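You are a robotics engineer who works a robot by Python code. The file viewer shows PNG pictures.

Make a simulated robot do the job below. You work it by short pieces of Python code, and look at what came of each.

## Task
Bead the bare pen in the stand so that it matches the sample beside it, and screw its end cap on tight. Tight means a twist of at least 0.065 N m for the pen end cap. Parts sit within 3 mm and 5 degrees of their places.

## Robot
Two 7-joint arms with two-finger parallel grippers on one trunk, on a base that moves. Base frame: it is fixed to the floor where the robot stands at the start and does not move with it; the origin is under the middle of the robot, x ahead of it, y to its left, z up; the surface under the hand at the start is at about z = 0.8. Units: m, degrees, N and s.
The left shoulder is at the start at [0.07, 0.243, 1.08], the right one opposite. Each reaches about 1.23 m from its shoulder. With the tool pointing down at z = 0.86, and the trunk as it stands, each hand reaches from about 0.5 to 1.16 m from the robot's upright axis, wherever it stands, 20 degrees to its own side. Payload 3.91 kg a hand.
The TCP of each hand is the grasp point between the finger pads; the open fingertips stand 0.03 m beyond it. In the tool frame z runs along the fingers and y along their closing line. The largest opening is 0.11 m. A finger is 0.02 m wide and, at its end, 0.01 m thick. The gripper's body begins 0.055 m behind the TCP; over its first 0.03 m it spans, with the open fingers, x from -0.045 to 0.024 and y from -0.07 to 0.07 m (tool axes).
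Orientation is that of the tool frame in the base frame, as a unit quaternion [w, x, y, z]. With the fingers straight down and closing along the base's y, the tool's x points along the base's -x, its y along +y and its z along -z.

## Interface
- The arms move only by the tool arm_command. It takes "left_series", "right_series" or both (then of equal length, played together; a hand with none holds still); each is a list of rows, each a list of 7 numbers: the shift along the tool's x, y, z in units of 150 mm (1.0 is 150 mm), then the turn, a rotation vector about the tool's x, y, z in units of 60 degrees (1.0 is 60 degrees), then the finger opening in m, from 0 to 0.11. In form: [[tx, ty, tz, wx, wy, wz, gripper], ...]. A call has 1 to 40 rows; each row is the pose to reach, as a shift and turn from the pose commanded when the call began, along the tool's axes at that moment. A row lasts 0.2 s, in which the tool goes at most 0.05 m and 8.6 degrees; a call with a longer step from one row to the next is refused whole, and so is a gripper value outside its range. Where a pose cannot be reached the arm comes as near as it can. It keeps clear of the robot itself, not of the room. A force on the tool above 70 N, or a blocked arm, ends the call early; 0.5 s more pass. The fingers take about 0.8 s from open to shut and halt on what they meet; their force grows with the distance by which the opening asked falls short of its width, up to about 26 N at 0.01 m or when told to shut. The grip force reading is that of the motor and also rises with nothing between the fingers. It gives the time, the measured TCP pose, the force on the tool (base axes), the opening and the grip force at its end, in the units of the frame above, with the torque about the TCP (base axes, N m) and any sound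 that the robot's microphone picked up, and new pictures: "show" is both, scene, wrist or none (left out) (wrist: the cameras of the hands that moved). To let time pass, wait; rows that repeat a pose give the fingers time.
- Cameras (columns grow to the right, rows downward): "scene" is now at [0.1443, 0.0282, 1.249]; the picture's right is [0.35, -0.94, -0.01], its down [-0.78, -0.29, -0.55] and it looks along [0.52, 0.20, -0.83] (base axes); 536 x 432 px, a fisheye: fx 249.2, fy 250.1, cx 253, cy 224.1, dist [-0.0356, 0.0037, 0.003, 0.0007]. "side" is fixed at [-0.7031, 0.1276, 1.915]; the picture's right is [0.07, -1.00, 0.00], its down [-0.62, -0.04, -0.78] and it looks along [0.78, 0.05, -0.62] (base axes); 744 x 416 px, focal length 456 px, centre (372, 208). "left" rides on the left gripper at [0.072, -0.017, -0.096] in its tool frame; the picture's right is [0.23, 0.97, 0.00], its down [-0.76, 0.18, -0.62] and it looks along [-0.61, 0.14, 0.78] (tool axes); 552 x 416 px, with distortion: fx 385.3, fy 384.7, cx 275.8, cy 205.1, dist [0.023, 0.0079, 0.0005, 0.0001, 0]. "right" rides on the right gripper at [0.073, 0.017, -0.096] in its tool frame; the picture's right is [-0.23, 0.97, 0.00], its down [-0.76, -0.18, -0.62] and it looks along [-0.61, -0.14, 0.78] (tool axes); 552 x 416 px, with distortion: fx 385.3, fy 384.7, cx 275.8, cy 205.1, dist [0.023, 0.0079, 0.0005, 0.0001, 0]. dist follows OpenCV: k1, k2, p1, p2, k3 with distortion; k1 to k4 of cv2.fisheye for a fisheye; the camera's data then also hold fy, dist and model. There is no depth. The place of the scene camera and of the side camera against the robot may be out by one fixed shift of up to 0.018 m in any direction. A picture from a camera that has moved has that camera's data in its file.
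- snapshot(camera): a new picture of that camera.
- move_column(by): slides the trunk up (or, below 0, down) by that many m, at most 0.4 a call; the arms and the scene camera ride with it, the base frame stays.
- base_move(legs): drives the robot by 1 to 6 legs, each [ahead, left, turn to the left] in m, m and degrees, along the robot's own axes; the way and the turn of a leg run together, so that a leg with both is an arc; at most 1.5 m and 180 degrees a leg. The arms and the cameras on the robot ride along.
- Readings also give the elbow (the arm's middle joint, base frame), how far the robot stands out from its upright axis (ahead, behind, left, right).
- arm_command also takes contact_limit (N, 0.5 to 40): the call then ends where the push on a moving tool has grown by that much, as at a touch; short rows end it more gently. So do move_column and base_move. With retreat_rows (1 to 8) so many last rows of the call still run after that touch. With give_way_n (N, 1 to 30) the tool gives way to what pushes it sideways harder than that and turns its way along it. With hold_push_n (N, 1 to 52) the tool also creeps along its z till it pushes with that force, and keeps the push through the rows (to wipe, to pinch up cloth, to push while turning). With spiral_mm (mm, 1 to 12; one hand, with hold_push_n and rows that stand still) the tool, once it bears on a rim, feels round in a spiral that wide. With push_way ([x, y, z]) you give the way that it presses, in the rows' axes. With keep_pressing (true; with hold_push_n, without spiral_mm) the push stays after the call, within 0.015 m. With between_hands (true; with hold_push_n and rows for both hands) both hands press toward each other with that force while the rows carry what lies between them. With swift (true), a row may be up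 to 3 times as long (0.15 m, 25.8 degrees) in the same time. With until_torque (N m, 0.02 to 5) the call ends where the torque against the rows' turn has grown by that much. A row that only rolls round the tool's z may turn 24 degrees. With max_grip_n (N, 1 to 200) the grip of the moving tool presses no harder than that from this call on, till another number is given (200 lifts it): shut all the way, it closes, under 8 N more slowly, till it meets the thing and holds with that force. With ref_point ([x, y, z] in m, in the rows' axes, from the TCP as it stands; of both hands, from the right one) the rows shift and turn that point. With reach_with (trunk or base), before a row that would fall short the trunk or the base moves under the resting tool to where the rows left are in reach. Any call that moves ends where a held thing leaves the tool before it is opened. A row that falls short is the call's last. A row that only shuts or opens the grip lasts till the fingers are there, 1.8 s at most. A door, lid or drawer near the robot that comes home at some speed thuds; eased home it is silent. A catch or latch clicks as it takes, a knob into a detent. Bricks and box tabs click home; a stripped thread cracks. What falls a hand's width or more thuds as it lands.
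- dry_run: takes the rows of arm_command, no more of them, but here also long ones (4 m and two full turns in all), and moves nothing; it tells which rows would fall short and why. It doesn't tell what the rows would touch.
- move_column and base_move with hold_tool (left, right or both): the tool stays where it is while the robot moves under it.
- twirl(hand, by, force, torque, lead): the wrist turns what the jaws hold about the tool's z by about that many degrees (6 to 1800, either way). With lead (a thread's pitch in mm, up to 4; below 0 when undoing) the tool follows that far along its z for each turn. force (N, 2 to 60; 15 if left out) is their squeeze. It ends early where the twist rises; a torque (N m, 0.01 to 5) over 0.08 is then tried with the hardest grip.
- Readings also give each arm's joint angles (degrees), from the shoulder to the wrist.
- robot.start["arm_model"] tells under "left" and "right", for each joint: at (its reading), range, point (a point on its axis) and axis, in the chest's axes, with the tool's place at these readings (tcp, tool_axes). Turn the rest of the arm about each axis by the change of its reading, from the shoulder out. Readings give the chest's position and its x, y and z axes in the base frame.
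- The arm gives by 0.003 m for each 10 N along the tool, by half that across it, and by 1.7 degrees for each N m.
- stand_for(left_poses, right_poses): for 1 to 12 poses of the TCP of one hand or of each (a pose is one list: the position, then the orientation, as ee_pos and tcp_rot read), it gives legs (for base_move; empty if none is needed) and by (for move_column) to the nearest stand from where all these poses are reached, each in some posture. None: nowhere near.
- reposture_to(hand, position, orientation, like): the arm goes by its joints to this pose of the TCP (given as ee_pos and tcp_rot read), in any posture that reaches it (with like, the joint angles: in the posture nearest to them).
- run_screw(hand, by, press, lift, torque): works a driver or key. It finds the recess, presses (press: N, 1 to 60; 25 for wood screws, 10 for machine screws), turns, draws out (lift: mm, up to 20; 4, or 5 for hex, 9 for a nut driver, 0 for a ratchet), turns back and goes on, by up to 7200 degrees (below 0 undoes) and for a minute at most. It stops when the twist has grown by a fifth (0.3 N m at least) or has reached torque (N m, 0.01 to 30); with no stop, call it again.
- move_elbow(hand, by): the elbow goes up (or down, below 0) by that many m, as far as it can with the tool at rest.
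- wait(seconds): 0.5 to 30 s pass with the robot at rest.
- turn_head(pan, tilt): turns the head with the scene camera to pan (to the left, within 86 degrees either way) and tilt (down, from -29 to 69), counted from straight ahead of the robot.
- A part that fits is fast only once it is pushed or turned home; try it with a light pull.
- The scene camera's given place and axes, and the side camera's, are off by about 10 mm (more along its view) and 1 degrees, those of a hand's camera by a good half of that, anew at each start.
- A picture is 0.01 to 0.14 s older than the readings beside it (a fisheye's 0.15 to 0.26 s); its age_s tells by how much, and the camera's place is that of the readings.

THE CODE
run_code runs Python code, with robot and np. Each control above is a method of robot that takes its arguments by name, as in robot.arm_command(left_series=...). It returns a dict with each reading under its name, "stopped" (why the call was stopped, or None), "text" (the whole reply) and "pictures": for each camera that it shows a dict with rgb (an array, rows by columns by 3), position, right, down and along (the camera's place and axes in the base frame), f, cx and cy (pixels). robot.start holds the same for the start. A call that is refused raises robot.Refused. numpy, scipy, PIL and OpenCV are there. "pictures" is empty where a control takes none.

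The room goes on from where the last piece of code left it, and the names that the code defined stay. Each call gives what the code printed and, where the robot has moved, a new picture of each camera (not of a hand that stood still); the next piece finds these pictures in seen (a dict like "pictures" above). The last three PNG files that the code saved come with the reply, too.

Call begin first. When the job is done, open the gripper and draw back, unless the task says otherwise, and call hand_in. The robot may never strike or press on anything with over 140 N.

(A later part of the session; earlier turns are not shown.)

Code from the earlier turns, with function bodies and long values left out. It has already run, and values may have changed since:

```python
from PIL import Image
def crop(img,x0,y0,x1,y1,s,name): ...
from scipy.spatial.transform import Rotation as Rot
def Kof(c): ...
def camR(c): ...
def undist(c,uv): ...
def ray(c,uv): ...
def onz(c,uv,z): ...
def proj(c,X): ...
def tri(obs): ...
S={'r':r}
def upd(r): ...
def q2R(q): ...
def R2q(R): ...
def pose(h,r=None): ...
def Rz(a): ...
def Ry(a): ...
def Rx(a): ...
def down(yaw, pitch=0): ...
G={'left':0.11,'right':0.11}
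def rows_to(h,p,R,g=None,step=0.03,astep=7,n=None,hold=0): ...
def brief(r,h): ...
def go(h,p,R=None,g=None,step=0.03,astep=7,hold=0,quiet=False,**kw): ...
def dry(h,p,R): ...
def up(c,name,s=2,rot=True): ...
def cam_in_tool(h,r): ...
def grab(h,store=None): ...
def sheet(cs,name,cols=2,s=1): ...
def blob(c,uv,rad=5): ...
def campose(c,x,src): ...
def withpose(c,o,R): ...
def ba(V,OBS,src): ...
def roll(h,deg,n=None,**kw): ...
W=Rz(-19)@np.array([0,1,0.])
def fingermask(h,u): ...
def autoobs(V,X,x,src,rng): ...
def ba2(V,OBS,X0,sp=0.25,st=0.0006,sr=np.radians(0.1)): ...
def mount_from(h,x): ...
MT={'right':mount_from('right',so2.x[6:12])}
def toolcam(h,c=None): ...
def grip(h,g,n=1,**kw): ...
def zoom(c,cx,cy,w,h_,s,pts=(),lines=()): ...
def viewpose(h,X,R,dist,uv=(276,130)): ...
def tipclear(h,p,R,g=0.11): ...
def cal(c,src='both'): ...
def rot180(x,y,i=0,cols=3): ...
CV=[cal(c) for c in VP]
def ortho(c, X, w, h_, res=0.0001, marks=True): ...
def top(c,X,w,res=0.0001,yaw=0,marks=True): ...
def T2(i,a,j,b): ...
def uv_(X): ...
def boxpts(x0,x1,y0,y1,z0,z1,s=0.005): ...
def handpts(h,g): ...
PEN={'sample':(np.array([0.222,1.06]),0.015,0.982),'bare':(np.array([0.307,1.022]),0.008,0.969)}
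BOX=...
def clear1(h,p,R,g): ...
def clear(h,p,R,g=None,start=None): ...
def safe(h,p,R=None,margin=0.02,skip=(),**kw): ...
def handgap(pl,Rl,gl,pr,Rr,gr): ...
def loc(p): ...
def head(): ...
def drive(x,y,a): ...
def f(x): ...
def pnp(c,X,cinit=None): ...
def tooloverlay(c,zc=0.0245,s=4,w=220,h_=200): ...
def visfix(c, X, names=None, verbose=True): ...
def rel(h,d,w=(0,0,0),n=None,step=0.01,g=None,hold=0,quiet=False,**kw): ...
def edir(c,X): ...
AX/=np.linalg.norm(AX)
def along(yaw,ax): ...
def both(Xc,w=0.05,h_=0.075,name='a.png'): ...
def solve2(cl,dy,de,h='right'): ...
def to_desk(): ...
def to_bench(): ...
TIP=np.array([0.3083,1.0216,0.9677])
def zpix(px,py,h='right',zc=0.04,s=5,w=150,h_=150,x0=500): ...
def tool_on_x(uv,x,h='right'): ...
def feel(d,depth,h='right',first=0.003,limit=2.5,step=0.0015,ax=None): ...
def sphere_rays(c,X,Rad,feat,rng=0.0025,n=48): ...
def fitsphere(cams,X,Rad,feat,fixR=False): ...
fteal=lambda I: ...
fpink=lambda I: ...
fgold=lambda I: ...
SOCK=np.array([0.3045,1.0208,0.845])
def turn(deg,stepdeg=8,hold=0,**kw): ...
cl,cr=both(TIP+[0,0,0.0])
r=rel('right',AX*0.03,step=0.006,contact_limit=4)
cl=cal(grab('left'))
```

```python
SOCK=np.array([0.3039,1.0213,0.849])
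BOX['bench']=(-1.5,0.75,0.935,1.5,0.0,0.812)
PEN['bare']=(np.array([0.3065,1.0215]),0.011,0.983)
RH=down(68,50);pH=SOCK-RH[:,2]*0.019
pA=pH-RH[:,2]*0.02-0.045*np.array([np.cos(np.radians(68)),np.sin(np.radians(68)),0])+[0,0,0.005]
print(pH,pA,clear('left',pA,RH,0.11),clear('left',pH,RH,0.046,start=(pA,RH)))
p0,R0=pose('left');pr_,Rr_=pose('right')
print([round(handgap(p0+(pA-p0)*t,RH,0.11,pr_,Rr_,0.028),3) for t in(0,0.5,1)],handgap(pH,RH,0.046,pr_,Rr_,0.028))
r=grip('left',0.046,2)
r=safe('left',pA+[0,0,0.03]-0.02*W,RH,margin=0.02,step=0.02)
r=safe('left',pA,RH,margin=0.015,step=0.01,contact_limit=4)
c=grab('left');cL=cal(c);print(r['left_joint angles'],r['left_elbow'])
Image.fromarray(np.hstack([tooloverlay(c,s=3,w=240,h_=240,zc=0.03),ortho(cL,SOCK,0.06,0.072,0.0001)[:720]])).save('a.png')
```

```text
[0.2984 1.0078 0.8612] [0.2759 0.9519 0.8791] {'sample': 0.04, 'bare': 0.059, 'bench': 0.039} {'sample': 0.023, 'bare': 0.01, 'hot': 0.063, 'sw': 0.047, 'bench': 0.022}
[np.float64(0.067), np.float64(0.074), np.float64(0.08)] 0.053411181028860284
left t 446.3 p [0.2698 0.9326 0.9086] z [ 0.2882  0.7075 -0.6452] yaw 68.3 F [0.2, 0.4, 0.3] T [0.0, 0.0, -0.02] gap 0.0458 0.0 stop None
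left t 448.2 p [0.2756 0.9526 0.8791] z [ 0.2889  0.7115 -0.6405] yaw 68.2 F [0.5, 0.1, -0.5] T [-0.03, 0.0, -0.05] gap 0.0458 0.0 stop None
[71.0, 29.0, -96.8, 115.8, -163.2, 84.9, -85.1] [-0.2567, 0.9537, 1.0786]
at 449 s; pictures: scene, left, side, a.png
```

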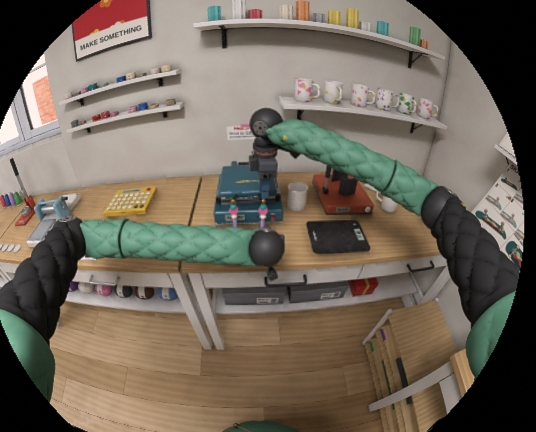

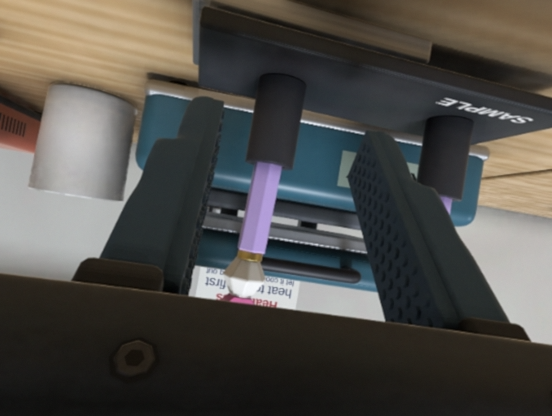

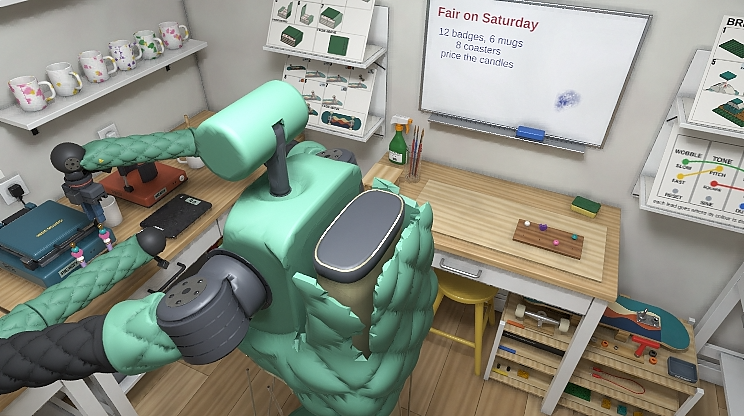

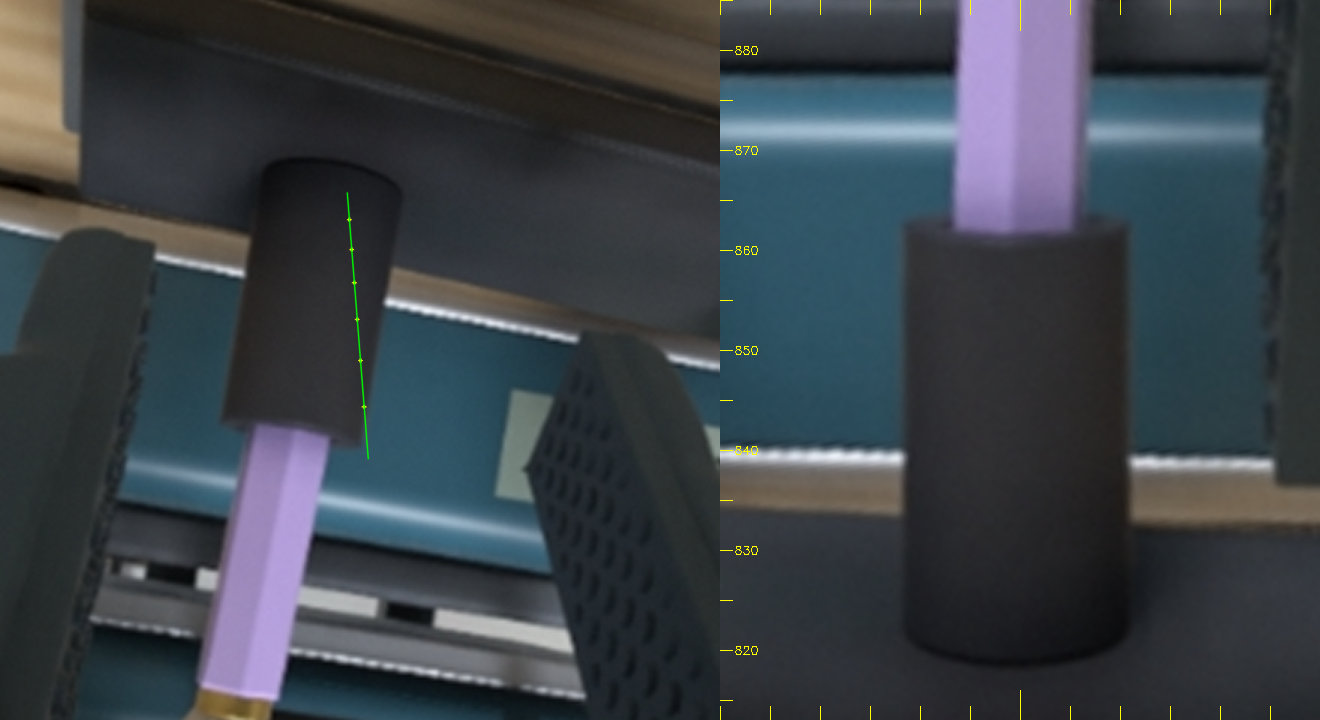

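```python
r=rel('left',pH-pose('left')[0],step=0.006,contact_limit=3)
c=grab('left');cL=cal(c);print(r['left_joint angles'],r['left_elbow'])
def lefttool(c,name='a.png'):
    p,R=c['p'],c['R'];tc=toolcam('left',c)
    up_=R.T@np.array([0,0,1.]);ctr=np.array([0,-0.0005,0.019]);o=MT['left'][0];side=np.cross(up_,ctr-o);side/=np.linalg.norm(side)
    L=[proj(tc,[ctr+side*s*0.01125-up_*0.03,ctr+side*s*0.01125+up_*0.012]) for s in(-1,1)]
    u=proj(tc,[ctr])[0]
    return zoom(c,u[0],u[1],220,200,4,lines=L,pts=proj(tc,[ctr]))
Image.fromarray(lefttool(c)).save('a.png')
```

```text
left t 451.6 p [0.2991 1.007  0.8601] z [ 0.2889  0.7115 -0.6405] yaw 68.2 F [0.4, 0.3, 0.3] T [0.01, 0.0, 0.01] gap 0.0458 0.1 stop None
[71.4, 27.7, -96.6, 108.0, -162.3, 78.7, -87.3] [-0.2445, 0.9535, 1.0818]
at 452 s; pictures: scene, left, side, a.png
```

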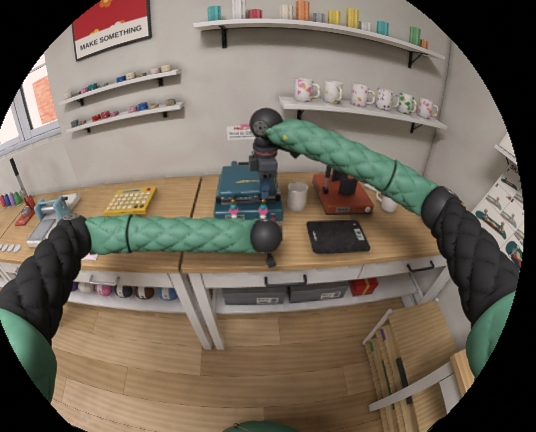

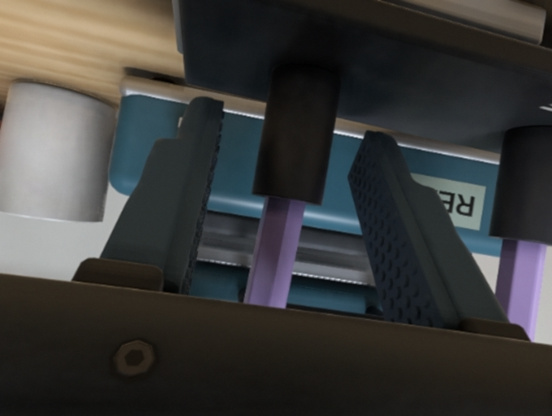

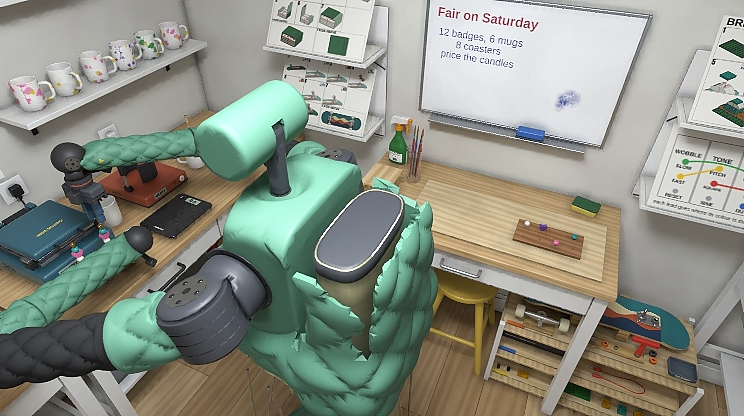

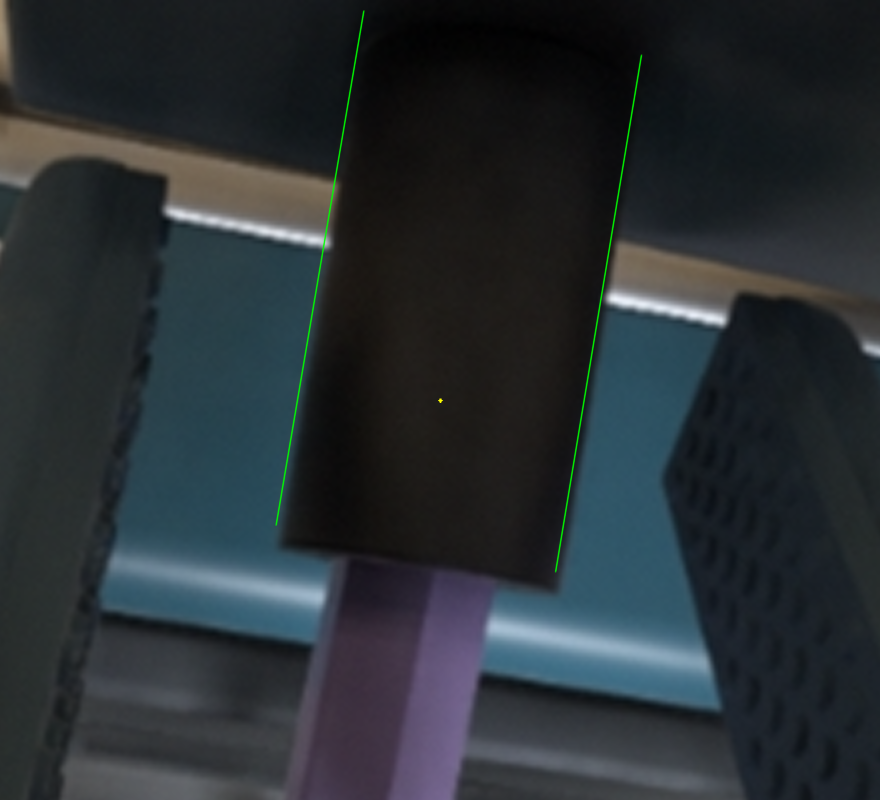

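```python
r=grip('left',0.0,1,max_grip_n=7);brief(r,'left')
r=grip('left',0.0,2,max_grip_n=200);brief(r,'left')
r=upd(robot.wait(seconds=1.5));print(r['left_mean force'],r['left_finger_force'])
pl,Rl=pose('left');p,R=pose('right')
print(min(handgap(pl,Rl,0.022,p-AX*0.03,along(y,AX),0.028) for y in range(0,360,15)))
VC=[];grab('right',VC)
for k in range(3):
    r=turn(-100,stepdeg=12);grab('right',VC)
sheet([tooloverlay(c,s=4,w=100,h_=110,zc=0.05) for c in VC],'a.png',cols=4)
```

```text
left t 454.2 p [0.2992 1.0069 0.8605] z [ 0.29    0.711  -0.6407] yaw 68.0 F [-0.8, -0.8, 1.6] T [0.05, -0.01, -0.02] gap 0.0216 7.5 stop None
left t 454.7 p [0.2992 1.0069 0.8605] z [ 0.2888  0.7121 -0.6399] yaw 68.0 F [0.1, -0.9, 2.7] T [0.05, 0.02, -0.08] gap 0.0216 26.3 stop None
[-0.37, 0.6, 2.25] 25.2
0.031016516373826557
right t 458.9 p [0.3106 1.0214 1.0294] z [-0.033  -0.0113 -0.9994] yaw -95.1 F [0.3, 0.1, 0.6] T [0.0, -0.01, 0.0] gap 0.028 0.1 stop None
[78.9, 28.0, -76.5, 94.8, -98.0, 97.8, 48.4] ["right joints allow a turn about the tool's z of: [130.0, -220.0]"]
right t 461.5 p [0.3103 1.0223 1.0286] z [-0.0319 -0.0033 -0.9995] yaw 4.7 F [-0.5, -0.1, -1.2] T [0.0, 0.02, 0.0] gap 0.028 0.1 stop None
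[81.5, 28.5, -80.0, 94.9, -96.2, 95.2, -51.2] ["right joints allow a turn about the tool's z of: [230.0, -120.0]"]
right t 464.2 p [0.3107 1.0219 1.0286] z [-0.0352 -0.0031 -0.9994] yaw 104.7 F [-0.6, 0.2, -0.4] T [0.01, 0.03, -0.04] gap 0.028 0.1 stop None
[83.2, 28.8, -82.4, 94.9, -94.5, 93.3, -151.1] ["right joints allow a turn about the tool's z of: [330.0, -20.0]"]
at 465 s; pictures: scene, right, left, side, a.png
```

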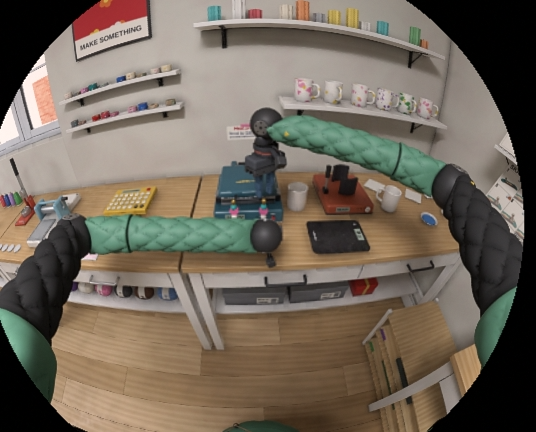

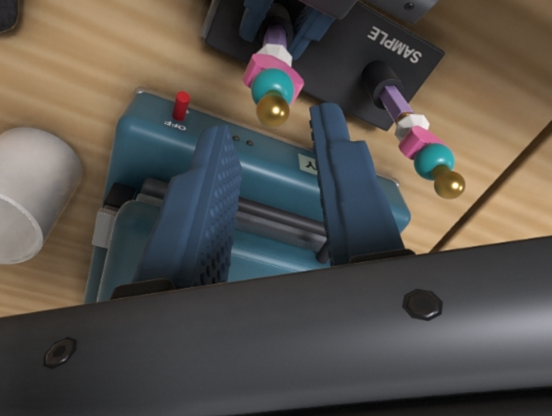

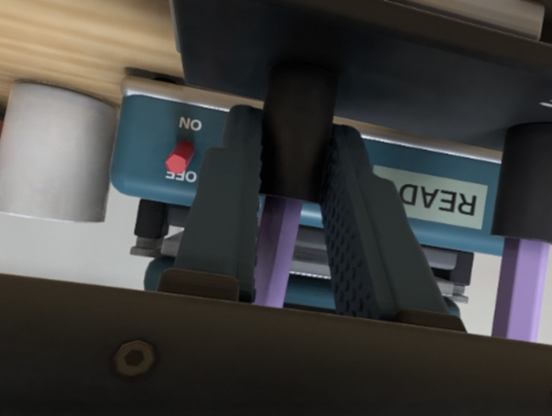

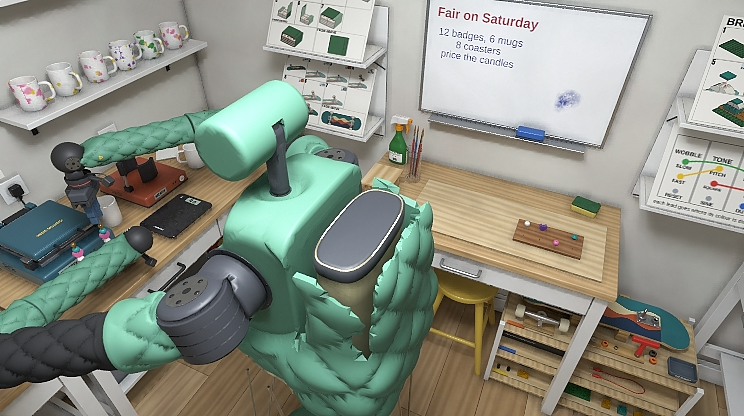

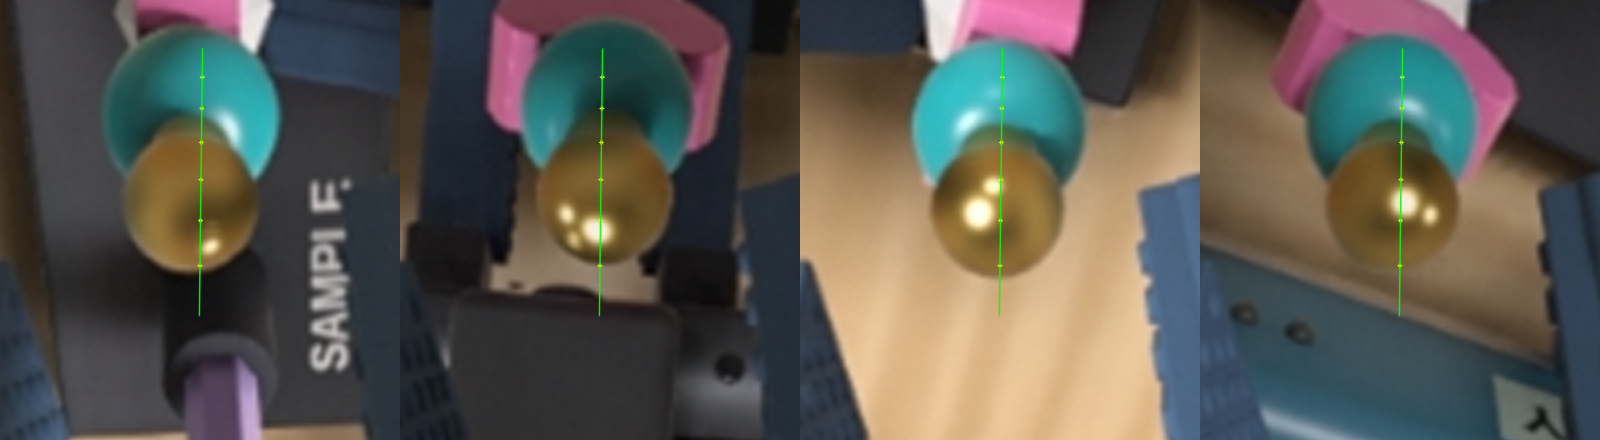

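```python
uvs=[zpix(x,y,zc=0.05,s=4,w=100,h_=110,x0=0) for x,y in[(191,204),(204,196),(197,210),(193,202)]]
Xc,e=tri([(cal(c),u) for c,u in zip(VC,uvs)]);print(Xc,e)
for c,u in zip(VC,uvs):
    o,d=ray(toolcam('right'),u);zt=(c['R'].T@(Xc-c['p']))[2];print(o+d*(zt-o[2])/d[2],c['R'].T@(Xc-c['p']))
c=VC[-1];o,d=ray(toolcam('right'),uvs[-1]);zt=np.mean([(c_['R'].T@(Xc-c_['p']))[2] for c_ in VC]);t=o+d*(zt-o[2])/d[2];print(t)
CT=np.array([0,-0.0003,0.024])
r=rel('right',pose('right')[1]@(t-CT),step=0.005,contact_limit=3)
c=grab('right');Image.fromarray(tooloverlay(c,s=6,w=100,h_=110)).save('a.png')
```

```text
[0.3093 1.0211 0.9753] [0.0003843642005197594, 0.0001685134166694892, 0.00016766432292761034, 0.00043173541865543377]
[ 0.0004 -0.0009  0.0533] [ 0.0001 -0.0004  0.0533]
[0.0006 0.0005 0.0542] [0.0002 0.0004 0.0542]
[-0.0004 -0.0004  0.0534] [-0.0005 -0.0011  0.0534]
[ 0.0005 -0.0006  0.0535] [ 0.0008 -0.0001  0.0535]
[ 0.0005 -0.0006  0.0536]
right t 466.6 p [0.3103 1.0215 0.9983] z [-0.0324 -0.0027 -0.9995] yaw 104.5 F [0.8, -0.1, 0.2] T [0.02, 0.0, -0.01] gap 0.028 0.0 stop None
at 467 s; pictures: scene, right, side, a.png
```

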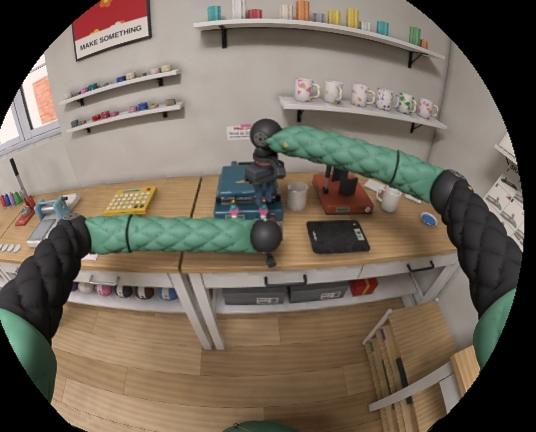

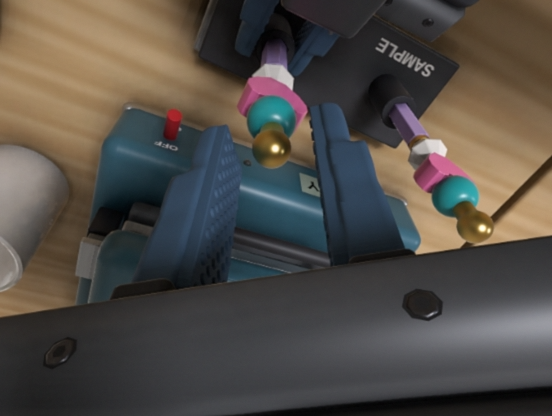

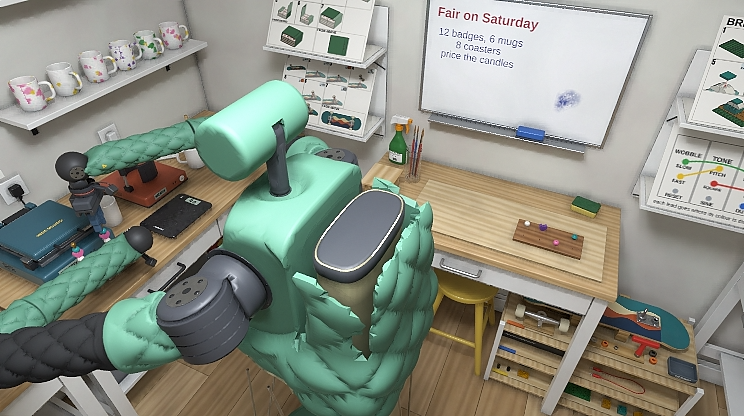

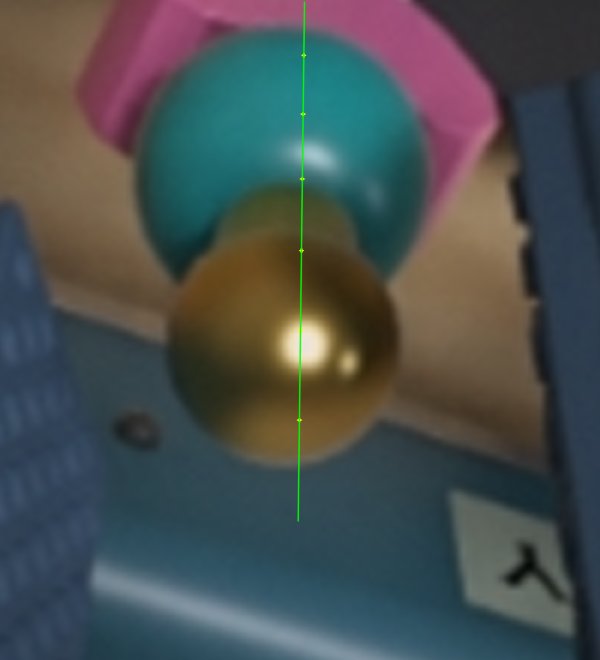

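```python
r=rel('right',pose('right')[1]@np.array([-0.0003,-0.0008,-0.0004]),hold=1)
c=grab('right');a1=tooloverlay(c,s=5,w=100,h_=110)
r=grip('right',0.0,1,max_grip_n=12);brief(r,'right')
r=upd(robot.wait(seconds=1));print(r['right_mean force'],r['left_mean force'])
c=grab('right');a2=tooloverlay(c,s=5,w=100,h_=110)
p,R=pose('right');w=np.degrees(np.cross(R[:,2],[0,0,-1.]));print(w)
Rn=Rot.from_rotvec(w,degrees=True).as_matrix()@R
ball=p+R[:,2]*0.024;tgt=np.array([SOCK[0]+0.0006,SOCK[1],ball[2]]);print(ball,tgt)
r=rel('right',tgt-Rn[:,2]*0.024-p,w=w,n=8,contact_limit=3)
r=upd(robot.wait(seconds=1));print(r['right_mean force'],r['left_mean force'])
c=grab('right');a3=tooloverlay(c,s=5,w=100,h_=110)
sheet([a1,a2,a3],'a.png',cols=3)
```

```text
right t 467.5 p [0.3107 1.0216 0.9987] z [-0.0324 -0.0027 -0.9995] yaw 104.5 F [-0.2, 0.5, 0.7] T [-0.01, 0.02, 0.02] gap 0.028 0.0 stop None
right t 469.4 p [0.3126 1.0224 0.9984] z [-0.0361 -0.0074 -0.9993] yaw 104.5 F [0.2, 0.9, -0.2] T [0.0, 0.02, 0.01] gap 0.0129 10.6 stop None
[-0.37, -0.03, 0.07] [0.04, 0.06, 1.84]
[ 0.4263 -2.0703  0.    ]
[0.3117 1.0222 0.9744] [0.3045 1.0213 0.9744]
right t 472.9 p [0.3021 1.0199 1.0004] z [ 0.0009  0.0044 -1.    ] yaw 104.4 F [-0.3, 1.1, 0.4] T [0.0, 0.02, 0.05] gap 0.0129 11.2 stop None
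[0.37, -0.04, 0.01] [-0.12, 0.23, 1.71]
at 474 s; pictures: scene, right, side, a.png
```

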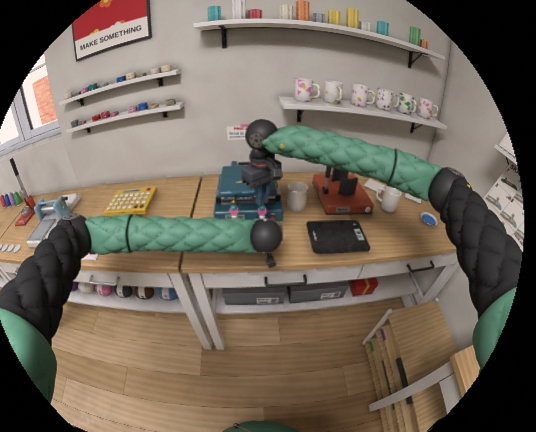

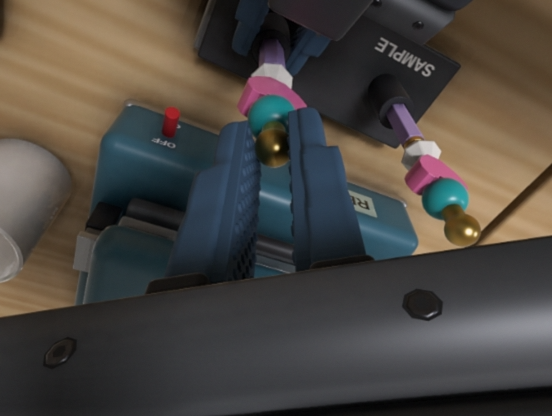

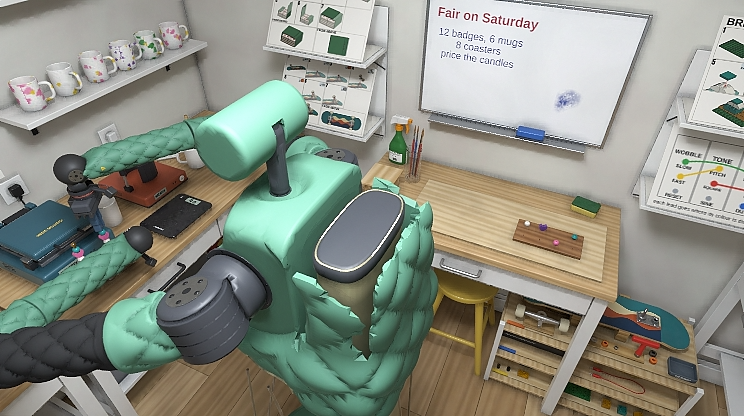

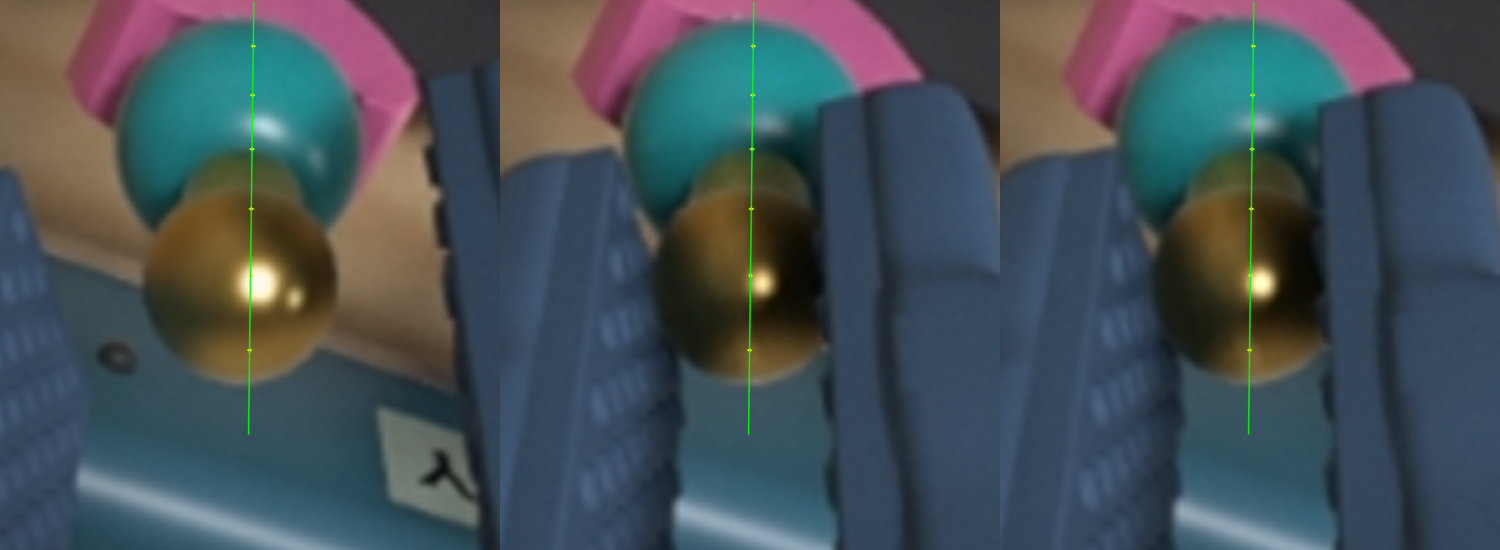

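```python
def torq(n=12):
    T=[];L=[]
    for i in range(n):
        r=upd(robot.wait(seconds=0.5));T.append(r['right_ft_torque']);L.append(r['left_ft_torque'])
    T=np.array(T);L=np.array(L);print('right T',T.mean(0),'+-',T[:,2].std()/np.sqrt(n),T[:,2],'left T',L.mean(0),'F',r['right_mean force']);return T.mean(0),L.mean(0)
T0,L0=torq(16)
r=turn(200,stepdeg=5,hold_push_n=2.5,until_torque=0.06)
```

```text
right T [ 0.0044 -0.0188  0.0013] +- 0.0040383899947875265 [-0.02 -0.03  0.    0.    0.    0.03  0.    0.01  0.    0.02  0.02  0.    0.    0.01  0.01 -0.03] left T [ 0.0188  0.0025 -0.0831] F [0.46, -0.1, -0.32]
right t 490.9 p [0.3032 1.0216 0.9997] z [ 0.0059  0.0054 -1.    ] yaw -95.5 F [1.3, -0.1, 0.7] T [0.03, 0.03, 0.02] gap 0.0127 9.8 stop None
[74.5, 26.7, -74.0, 95.3, -104.1, 99.8, 49.0] ["right joints allow a turn about the tool's z of: [130.0, -220.0]"]
at 491 s; pictures: scene, right, side
```

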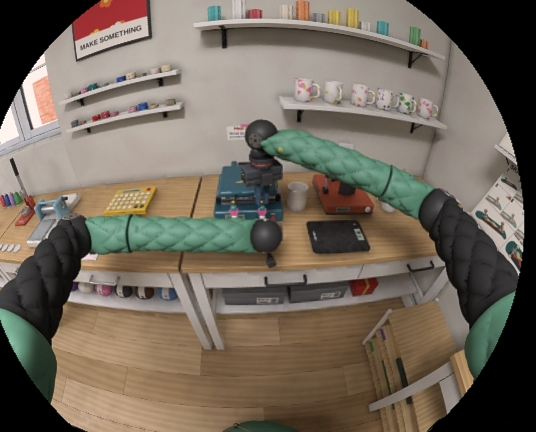

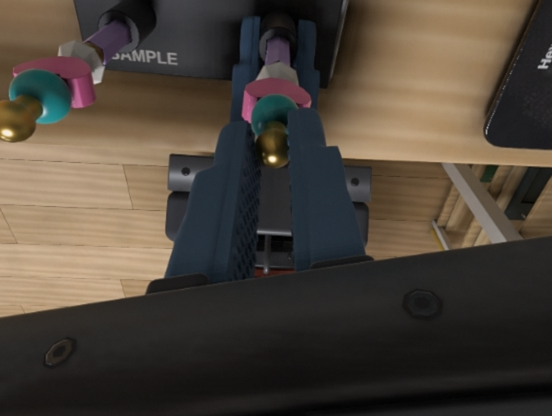

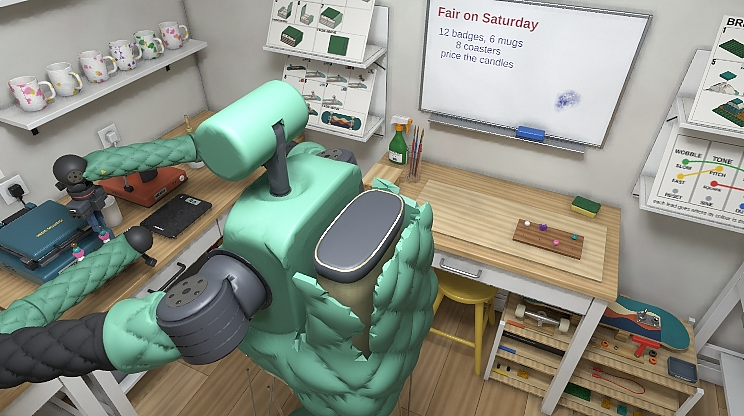

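```python
T1,L1=torq(8)
r=turn(115,stepdeg=4,hold_push_n=2.5,until_torque=0.06)
T1,L1=torq(10)
c=grab('right');Image.fromarray(tooloverlay(c,s=5,w=140,h_=160,zc=0.04)).save('a.png')
```

```text
right T [0.0025 0.0125 0.02  ] +- 0.00637377439199098 [ 0.02  0.04  0.02  0.01 -0.02  0.04  0.02  0.03] left T [ 0.025   0.0013 -0.0312] F [0.14, 0.11, 1.98]
right t 501.2 p [0.3007 1.0196 0.9991] z [ 0.0049  0.0028 -1.    ] yaw 149.5 F [0.4, 0.6, 1.1] T [0.02, 0.0, 0.02] gap 0.0127 9.7 stop None
[67.5, 24.3, -64.3, 95.3, -110.7, 106.7, 161.8] ["right joints allow a turn about the tool's z of: [10.0, -330.0]"]
right T [0.009 0.011 0.011] +- 0.004571651780264983 [-0.01 -0.01  0.03  0.    0.02  0.02  0.02  0.01  0.03  0.  ] left T [ 0.022  0.006 -0.02 ] F [0.37, 0.02, 1.6]
at 507 s; pictures: scene, right, side, a.png
```

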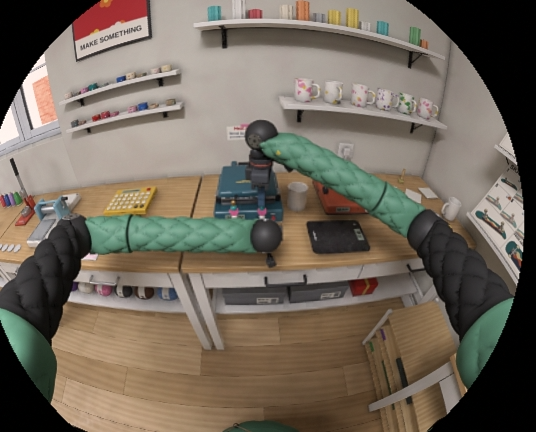

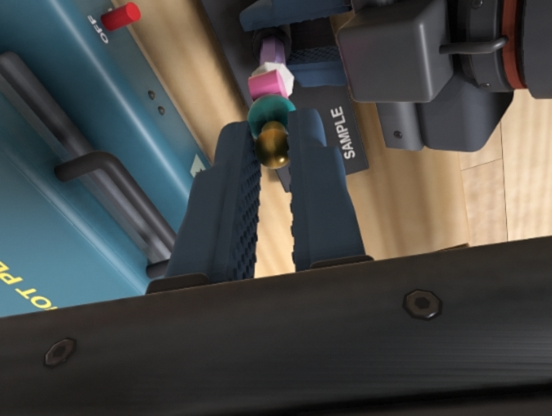

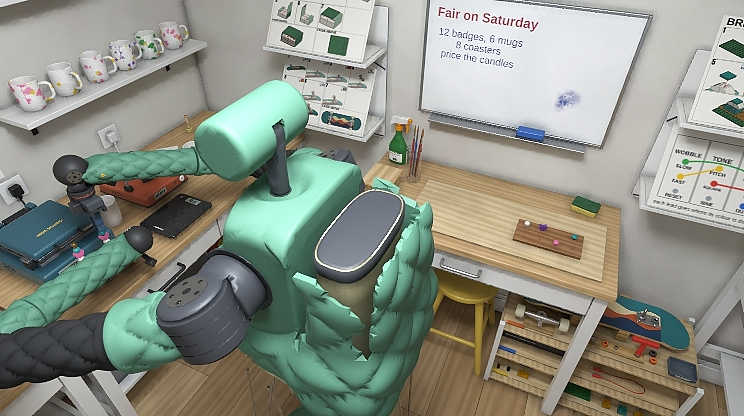

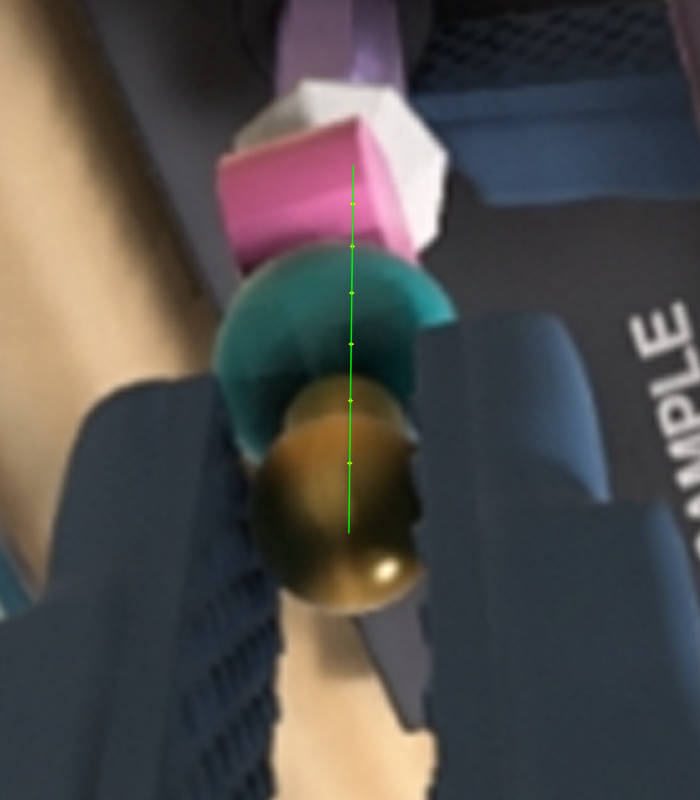

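```python
r=grip('right',0.032,2);brief(r,'right')
VC=[];grab('right',VC)
r=turn(-150,stepdeg=12);grab('right',VC)
r=turn(-150,stepdeg=12);grab('right',VC)
sheet([tooloverlay(c,s=5,w=100,h_=130,zc=0.03) for c in VC],'a.png',cols=3)
```

```text
right t 507.8 p [0.3007 1.0206 0.9972] z [ 0.0049  0.0028 -1.    ] yaw 149.5 F [-0.4, -0.4, -0.5] T [0.01, -0.01, 0.01] gap 0.0318 0.1 stop None
right t 511.4 p [0.3009 1.0205 0.9976] z [ 0.0045 -0.0003 -1.    ] yaw -60.4 F [0.4, -0.3, 0.5] T [0.01, 0.0, 0.02] gap 0.0318 0.0 stop None
[77.6, 27.4, -78.3, 95.3, -101.2, 96.6, 14.5] ["right joints allow a turn about the tool's z of: [160.0, -180.0]"]
right t 514.9 p [0.3017 1.0206 0.9977] z [-0.0014  0.0014 -1.    ] yaw 89.7 F [0.1, -0.3, 0.5] T [0.01, -0.01, 0.0] gap 0.0318 0.1 stop None
[82.4, 28.1, -85.0, 95.2, -97.0, 91.8, -134.9] ["right joints allow a turn about the tool's z of: [310.0, -30.0]"]
at 515 s; pictures: scene, right, side, a.png
```

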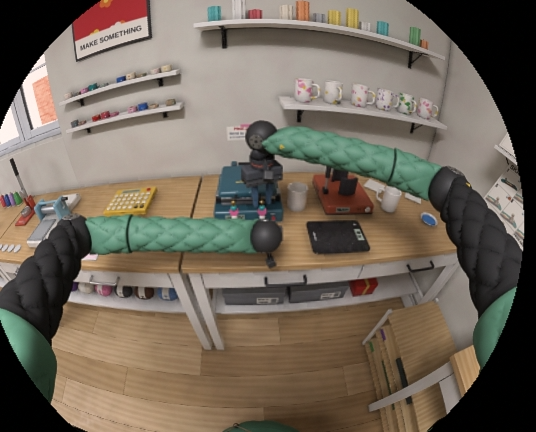

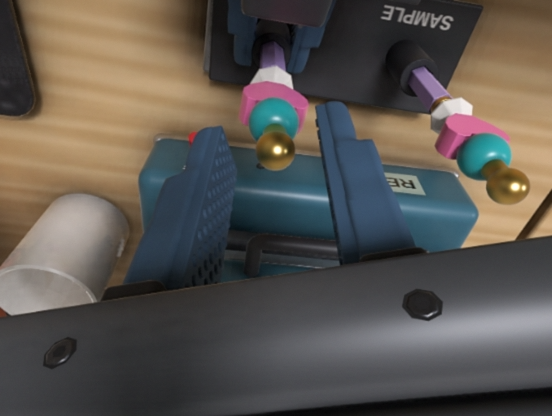

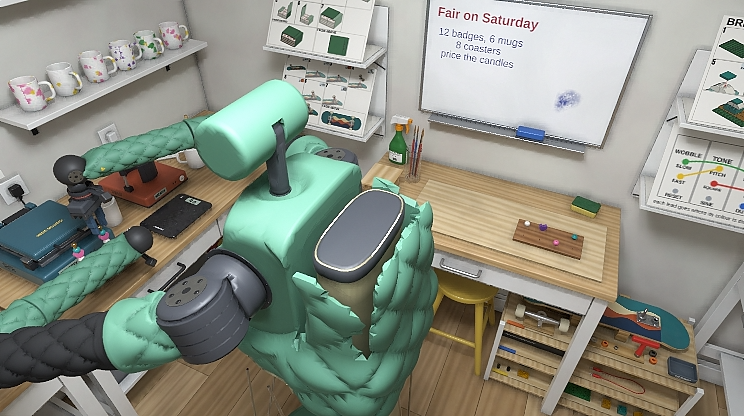

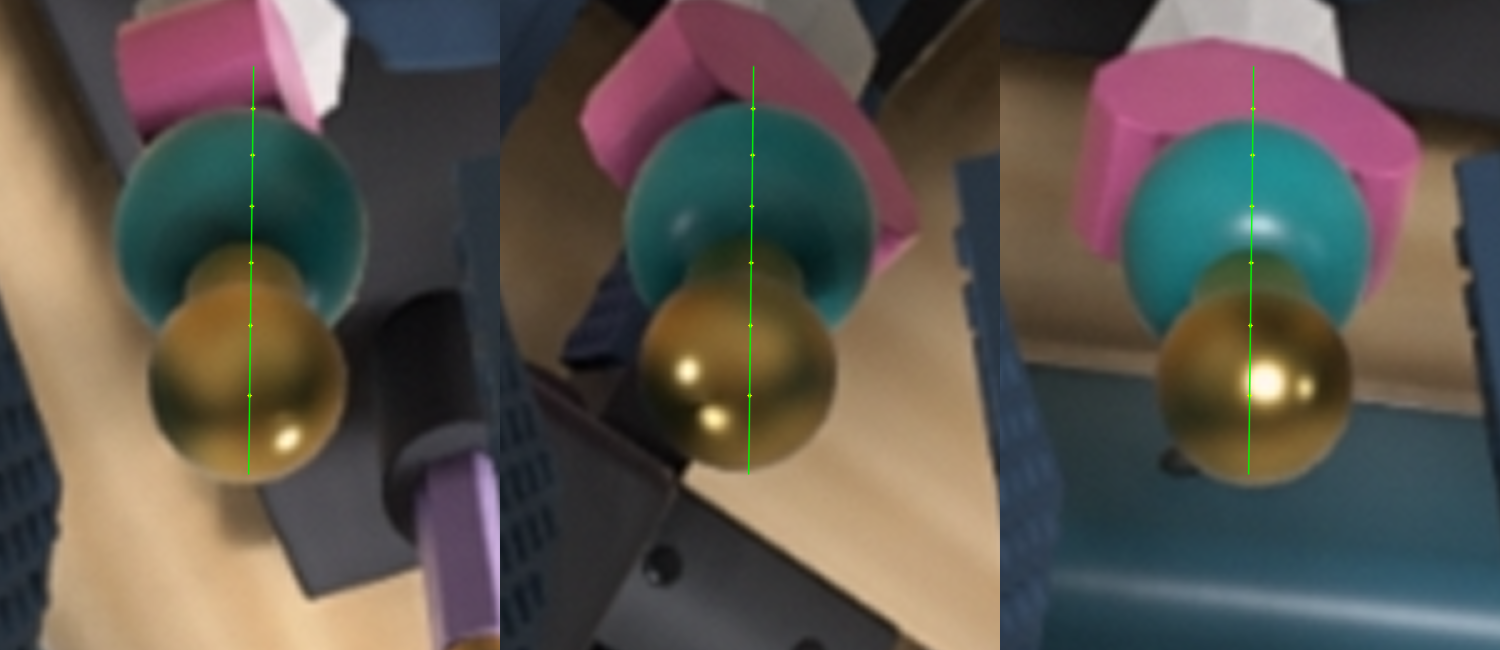

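```python
r=rel('right',pose('right')[1]@np.array([-0.0005,0.0006,-0.0008]),hold=1)
r=grip('right',0.0,1,max_grip_n=12);brief(r,'right')
r=rel('right',[0.002,0,0],n=2,contact_limit=3)
c=grab('right');a1=tooloverlay(c,s=5,w=100,h_=130,zc=0.03)
r=turn(160,stepdeg=4,hold_push_n=2.5,until_torque=0.06)
T1,L1=torq(10)
c=grab('right');sheet([a1,tooloverlay(c,s=5,w=100,h_=130,zc=0.03)],'a.png')
```

```text
right t 516.0 p [0.3004 1.0208 0.9979] z [-0.0042 -0.0014 -1.    ] yaw 89.4 F [0.1, 0.4, 1.0] T [0.02, 0.01, -0.03] gap 0.0318 0.0 stop None
right t 517.6 p [0.3007 1.0207 0.9982] z [ 0.      0.0028 -1.    ] yaw 89.6 F [0.0, 0.0, 0.8] T [-0.01, 0.01, 0.04] gap 0.0126 11.0 stop None
right t 518.2 p [0.3024 1.0206 0.9989] z [-0.0014  0.0014 -1.    ] yaw 89.6 F [-0.5, -0.5, 0.8] T [-0.01, -0.05, 0.03] gap 0.0126 11.0 stop None
right t 527.1 p [0.3036 1.0211 0.9974] z [ 0.0012  0.0016 -1.    ] yaw -70.5 F [0.2, 0.5, 2.6] T [0.03, -0.01, 0.02] gap 0.0127 11.6 stop None
[76.9, 27.3, -77.4, 95.1, -101.8, 97.2, 24.2] ["right joints allow a turn about the tool's z of: [150.0, -190.0]"]
right T [-0.005  0.02   0.008] +- 0.005796550698475775 [ 0.01  0.04 -0.02  0.03  0.   -0.02  0.01  0.    0.02  0.01] left T [ 0.03   0.012 -0.01 ] F [0.38, -0.3, 1.84]
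at 533 s; pictures: scene, right, side, a.png
```

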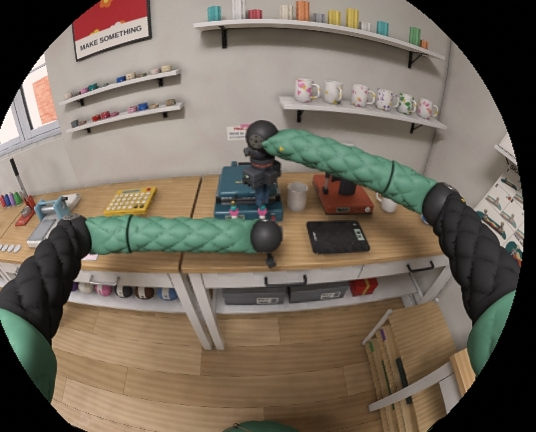

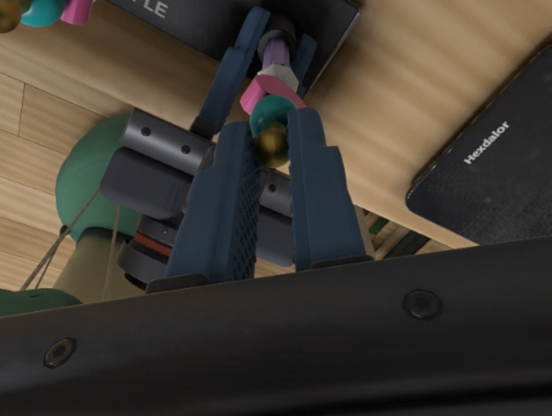

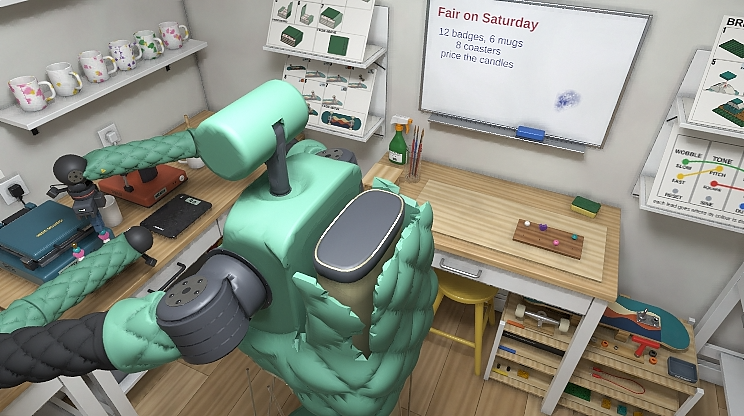

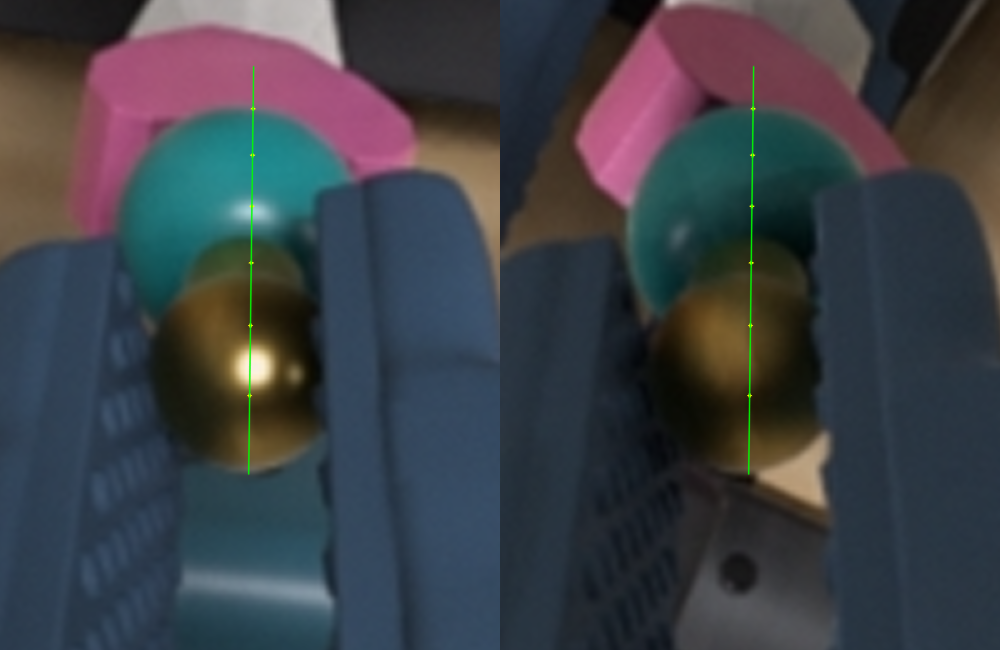

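```python
def hearttop(c,z=0.94,w=0.05,res=0.000125):
    cc=cal(c);p=c['p']+c['R'][:,2]*(c['p'][2]-z)
    return top(cc,[p[0],p[1],z],w,res,-25.7)
sheet([hearttop(x) for x in(VC[0],VC[1],VC[2],c)],'a.png',cols=4)
```

```text
at 533 s; pictures: a.png
```

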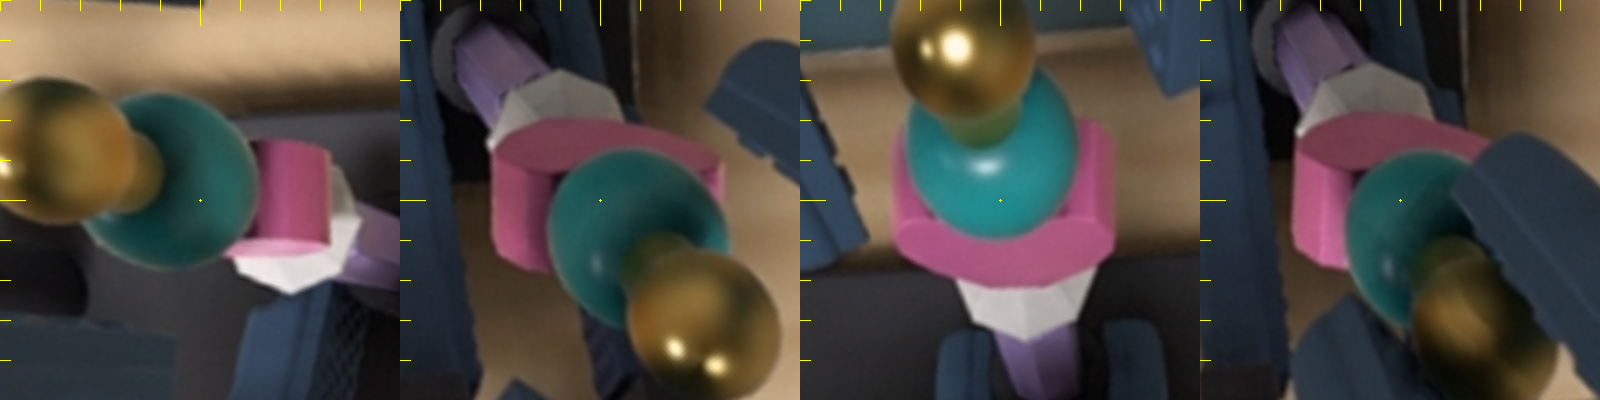

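```python
r=turn(136,stepdeg=4,hold_push_n=2.5,until_torque=0.06)
T1,L1=torq(10)
c=grab('right');sheet([hearttop(c,w=0.06),tooloverlay(c,s=4.8,w=100,h_=100,zc=0.03)],'a.png')
```

```text
right t 539.8 p [0.3037 1.0212 0.9971] z [ 0.0005  0.0019 -1.    ] yaw 153.5 F [0.8, 0.2, 1.9] T [0.0, -0.02, 0.01] gap 0.0127 10.9 stop None
[69.4, 25.2, -67.1, 95.1, -108.6, 104.4, 158.1] ["right joints allow a turn about the tool's z of: [20.0, -330.0]"]
right T [-0.008 -0.008  0.   ] +- 0.006164414002968976 [-0.01  0.04  0.01 -0.02 -0.01  0.01 -0.01 -0.03  0.    0.02] left T [ 0.027  0.004 -0.022] F [0.2, -0.48, 1.53]
at 545 s; pictures: scene, right, side, a.png
```

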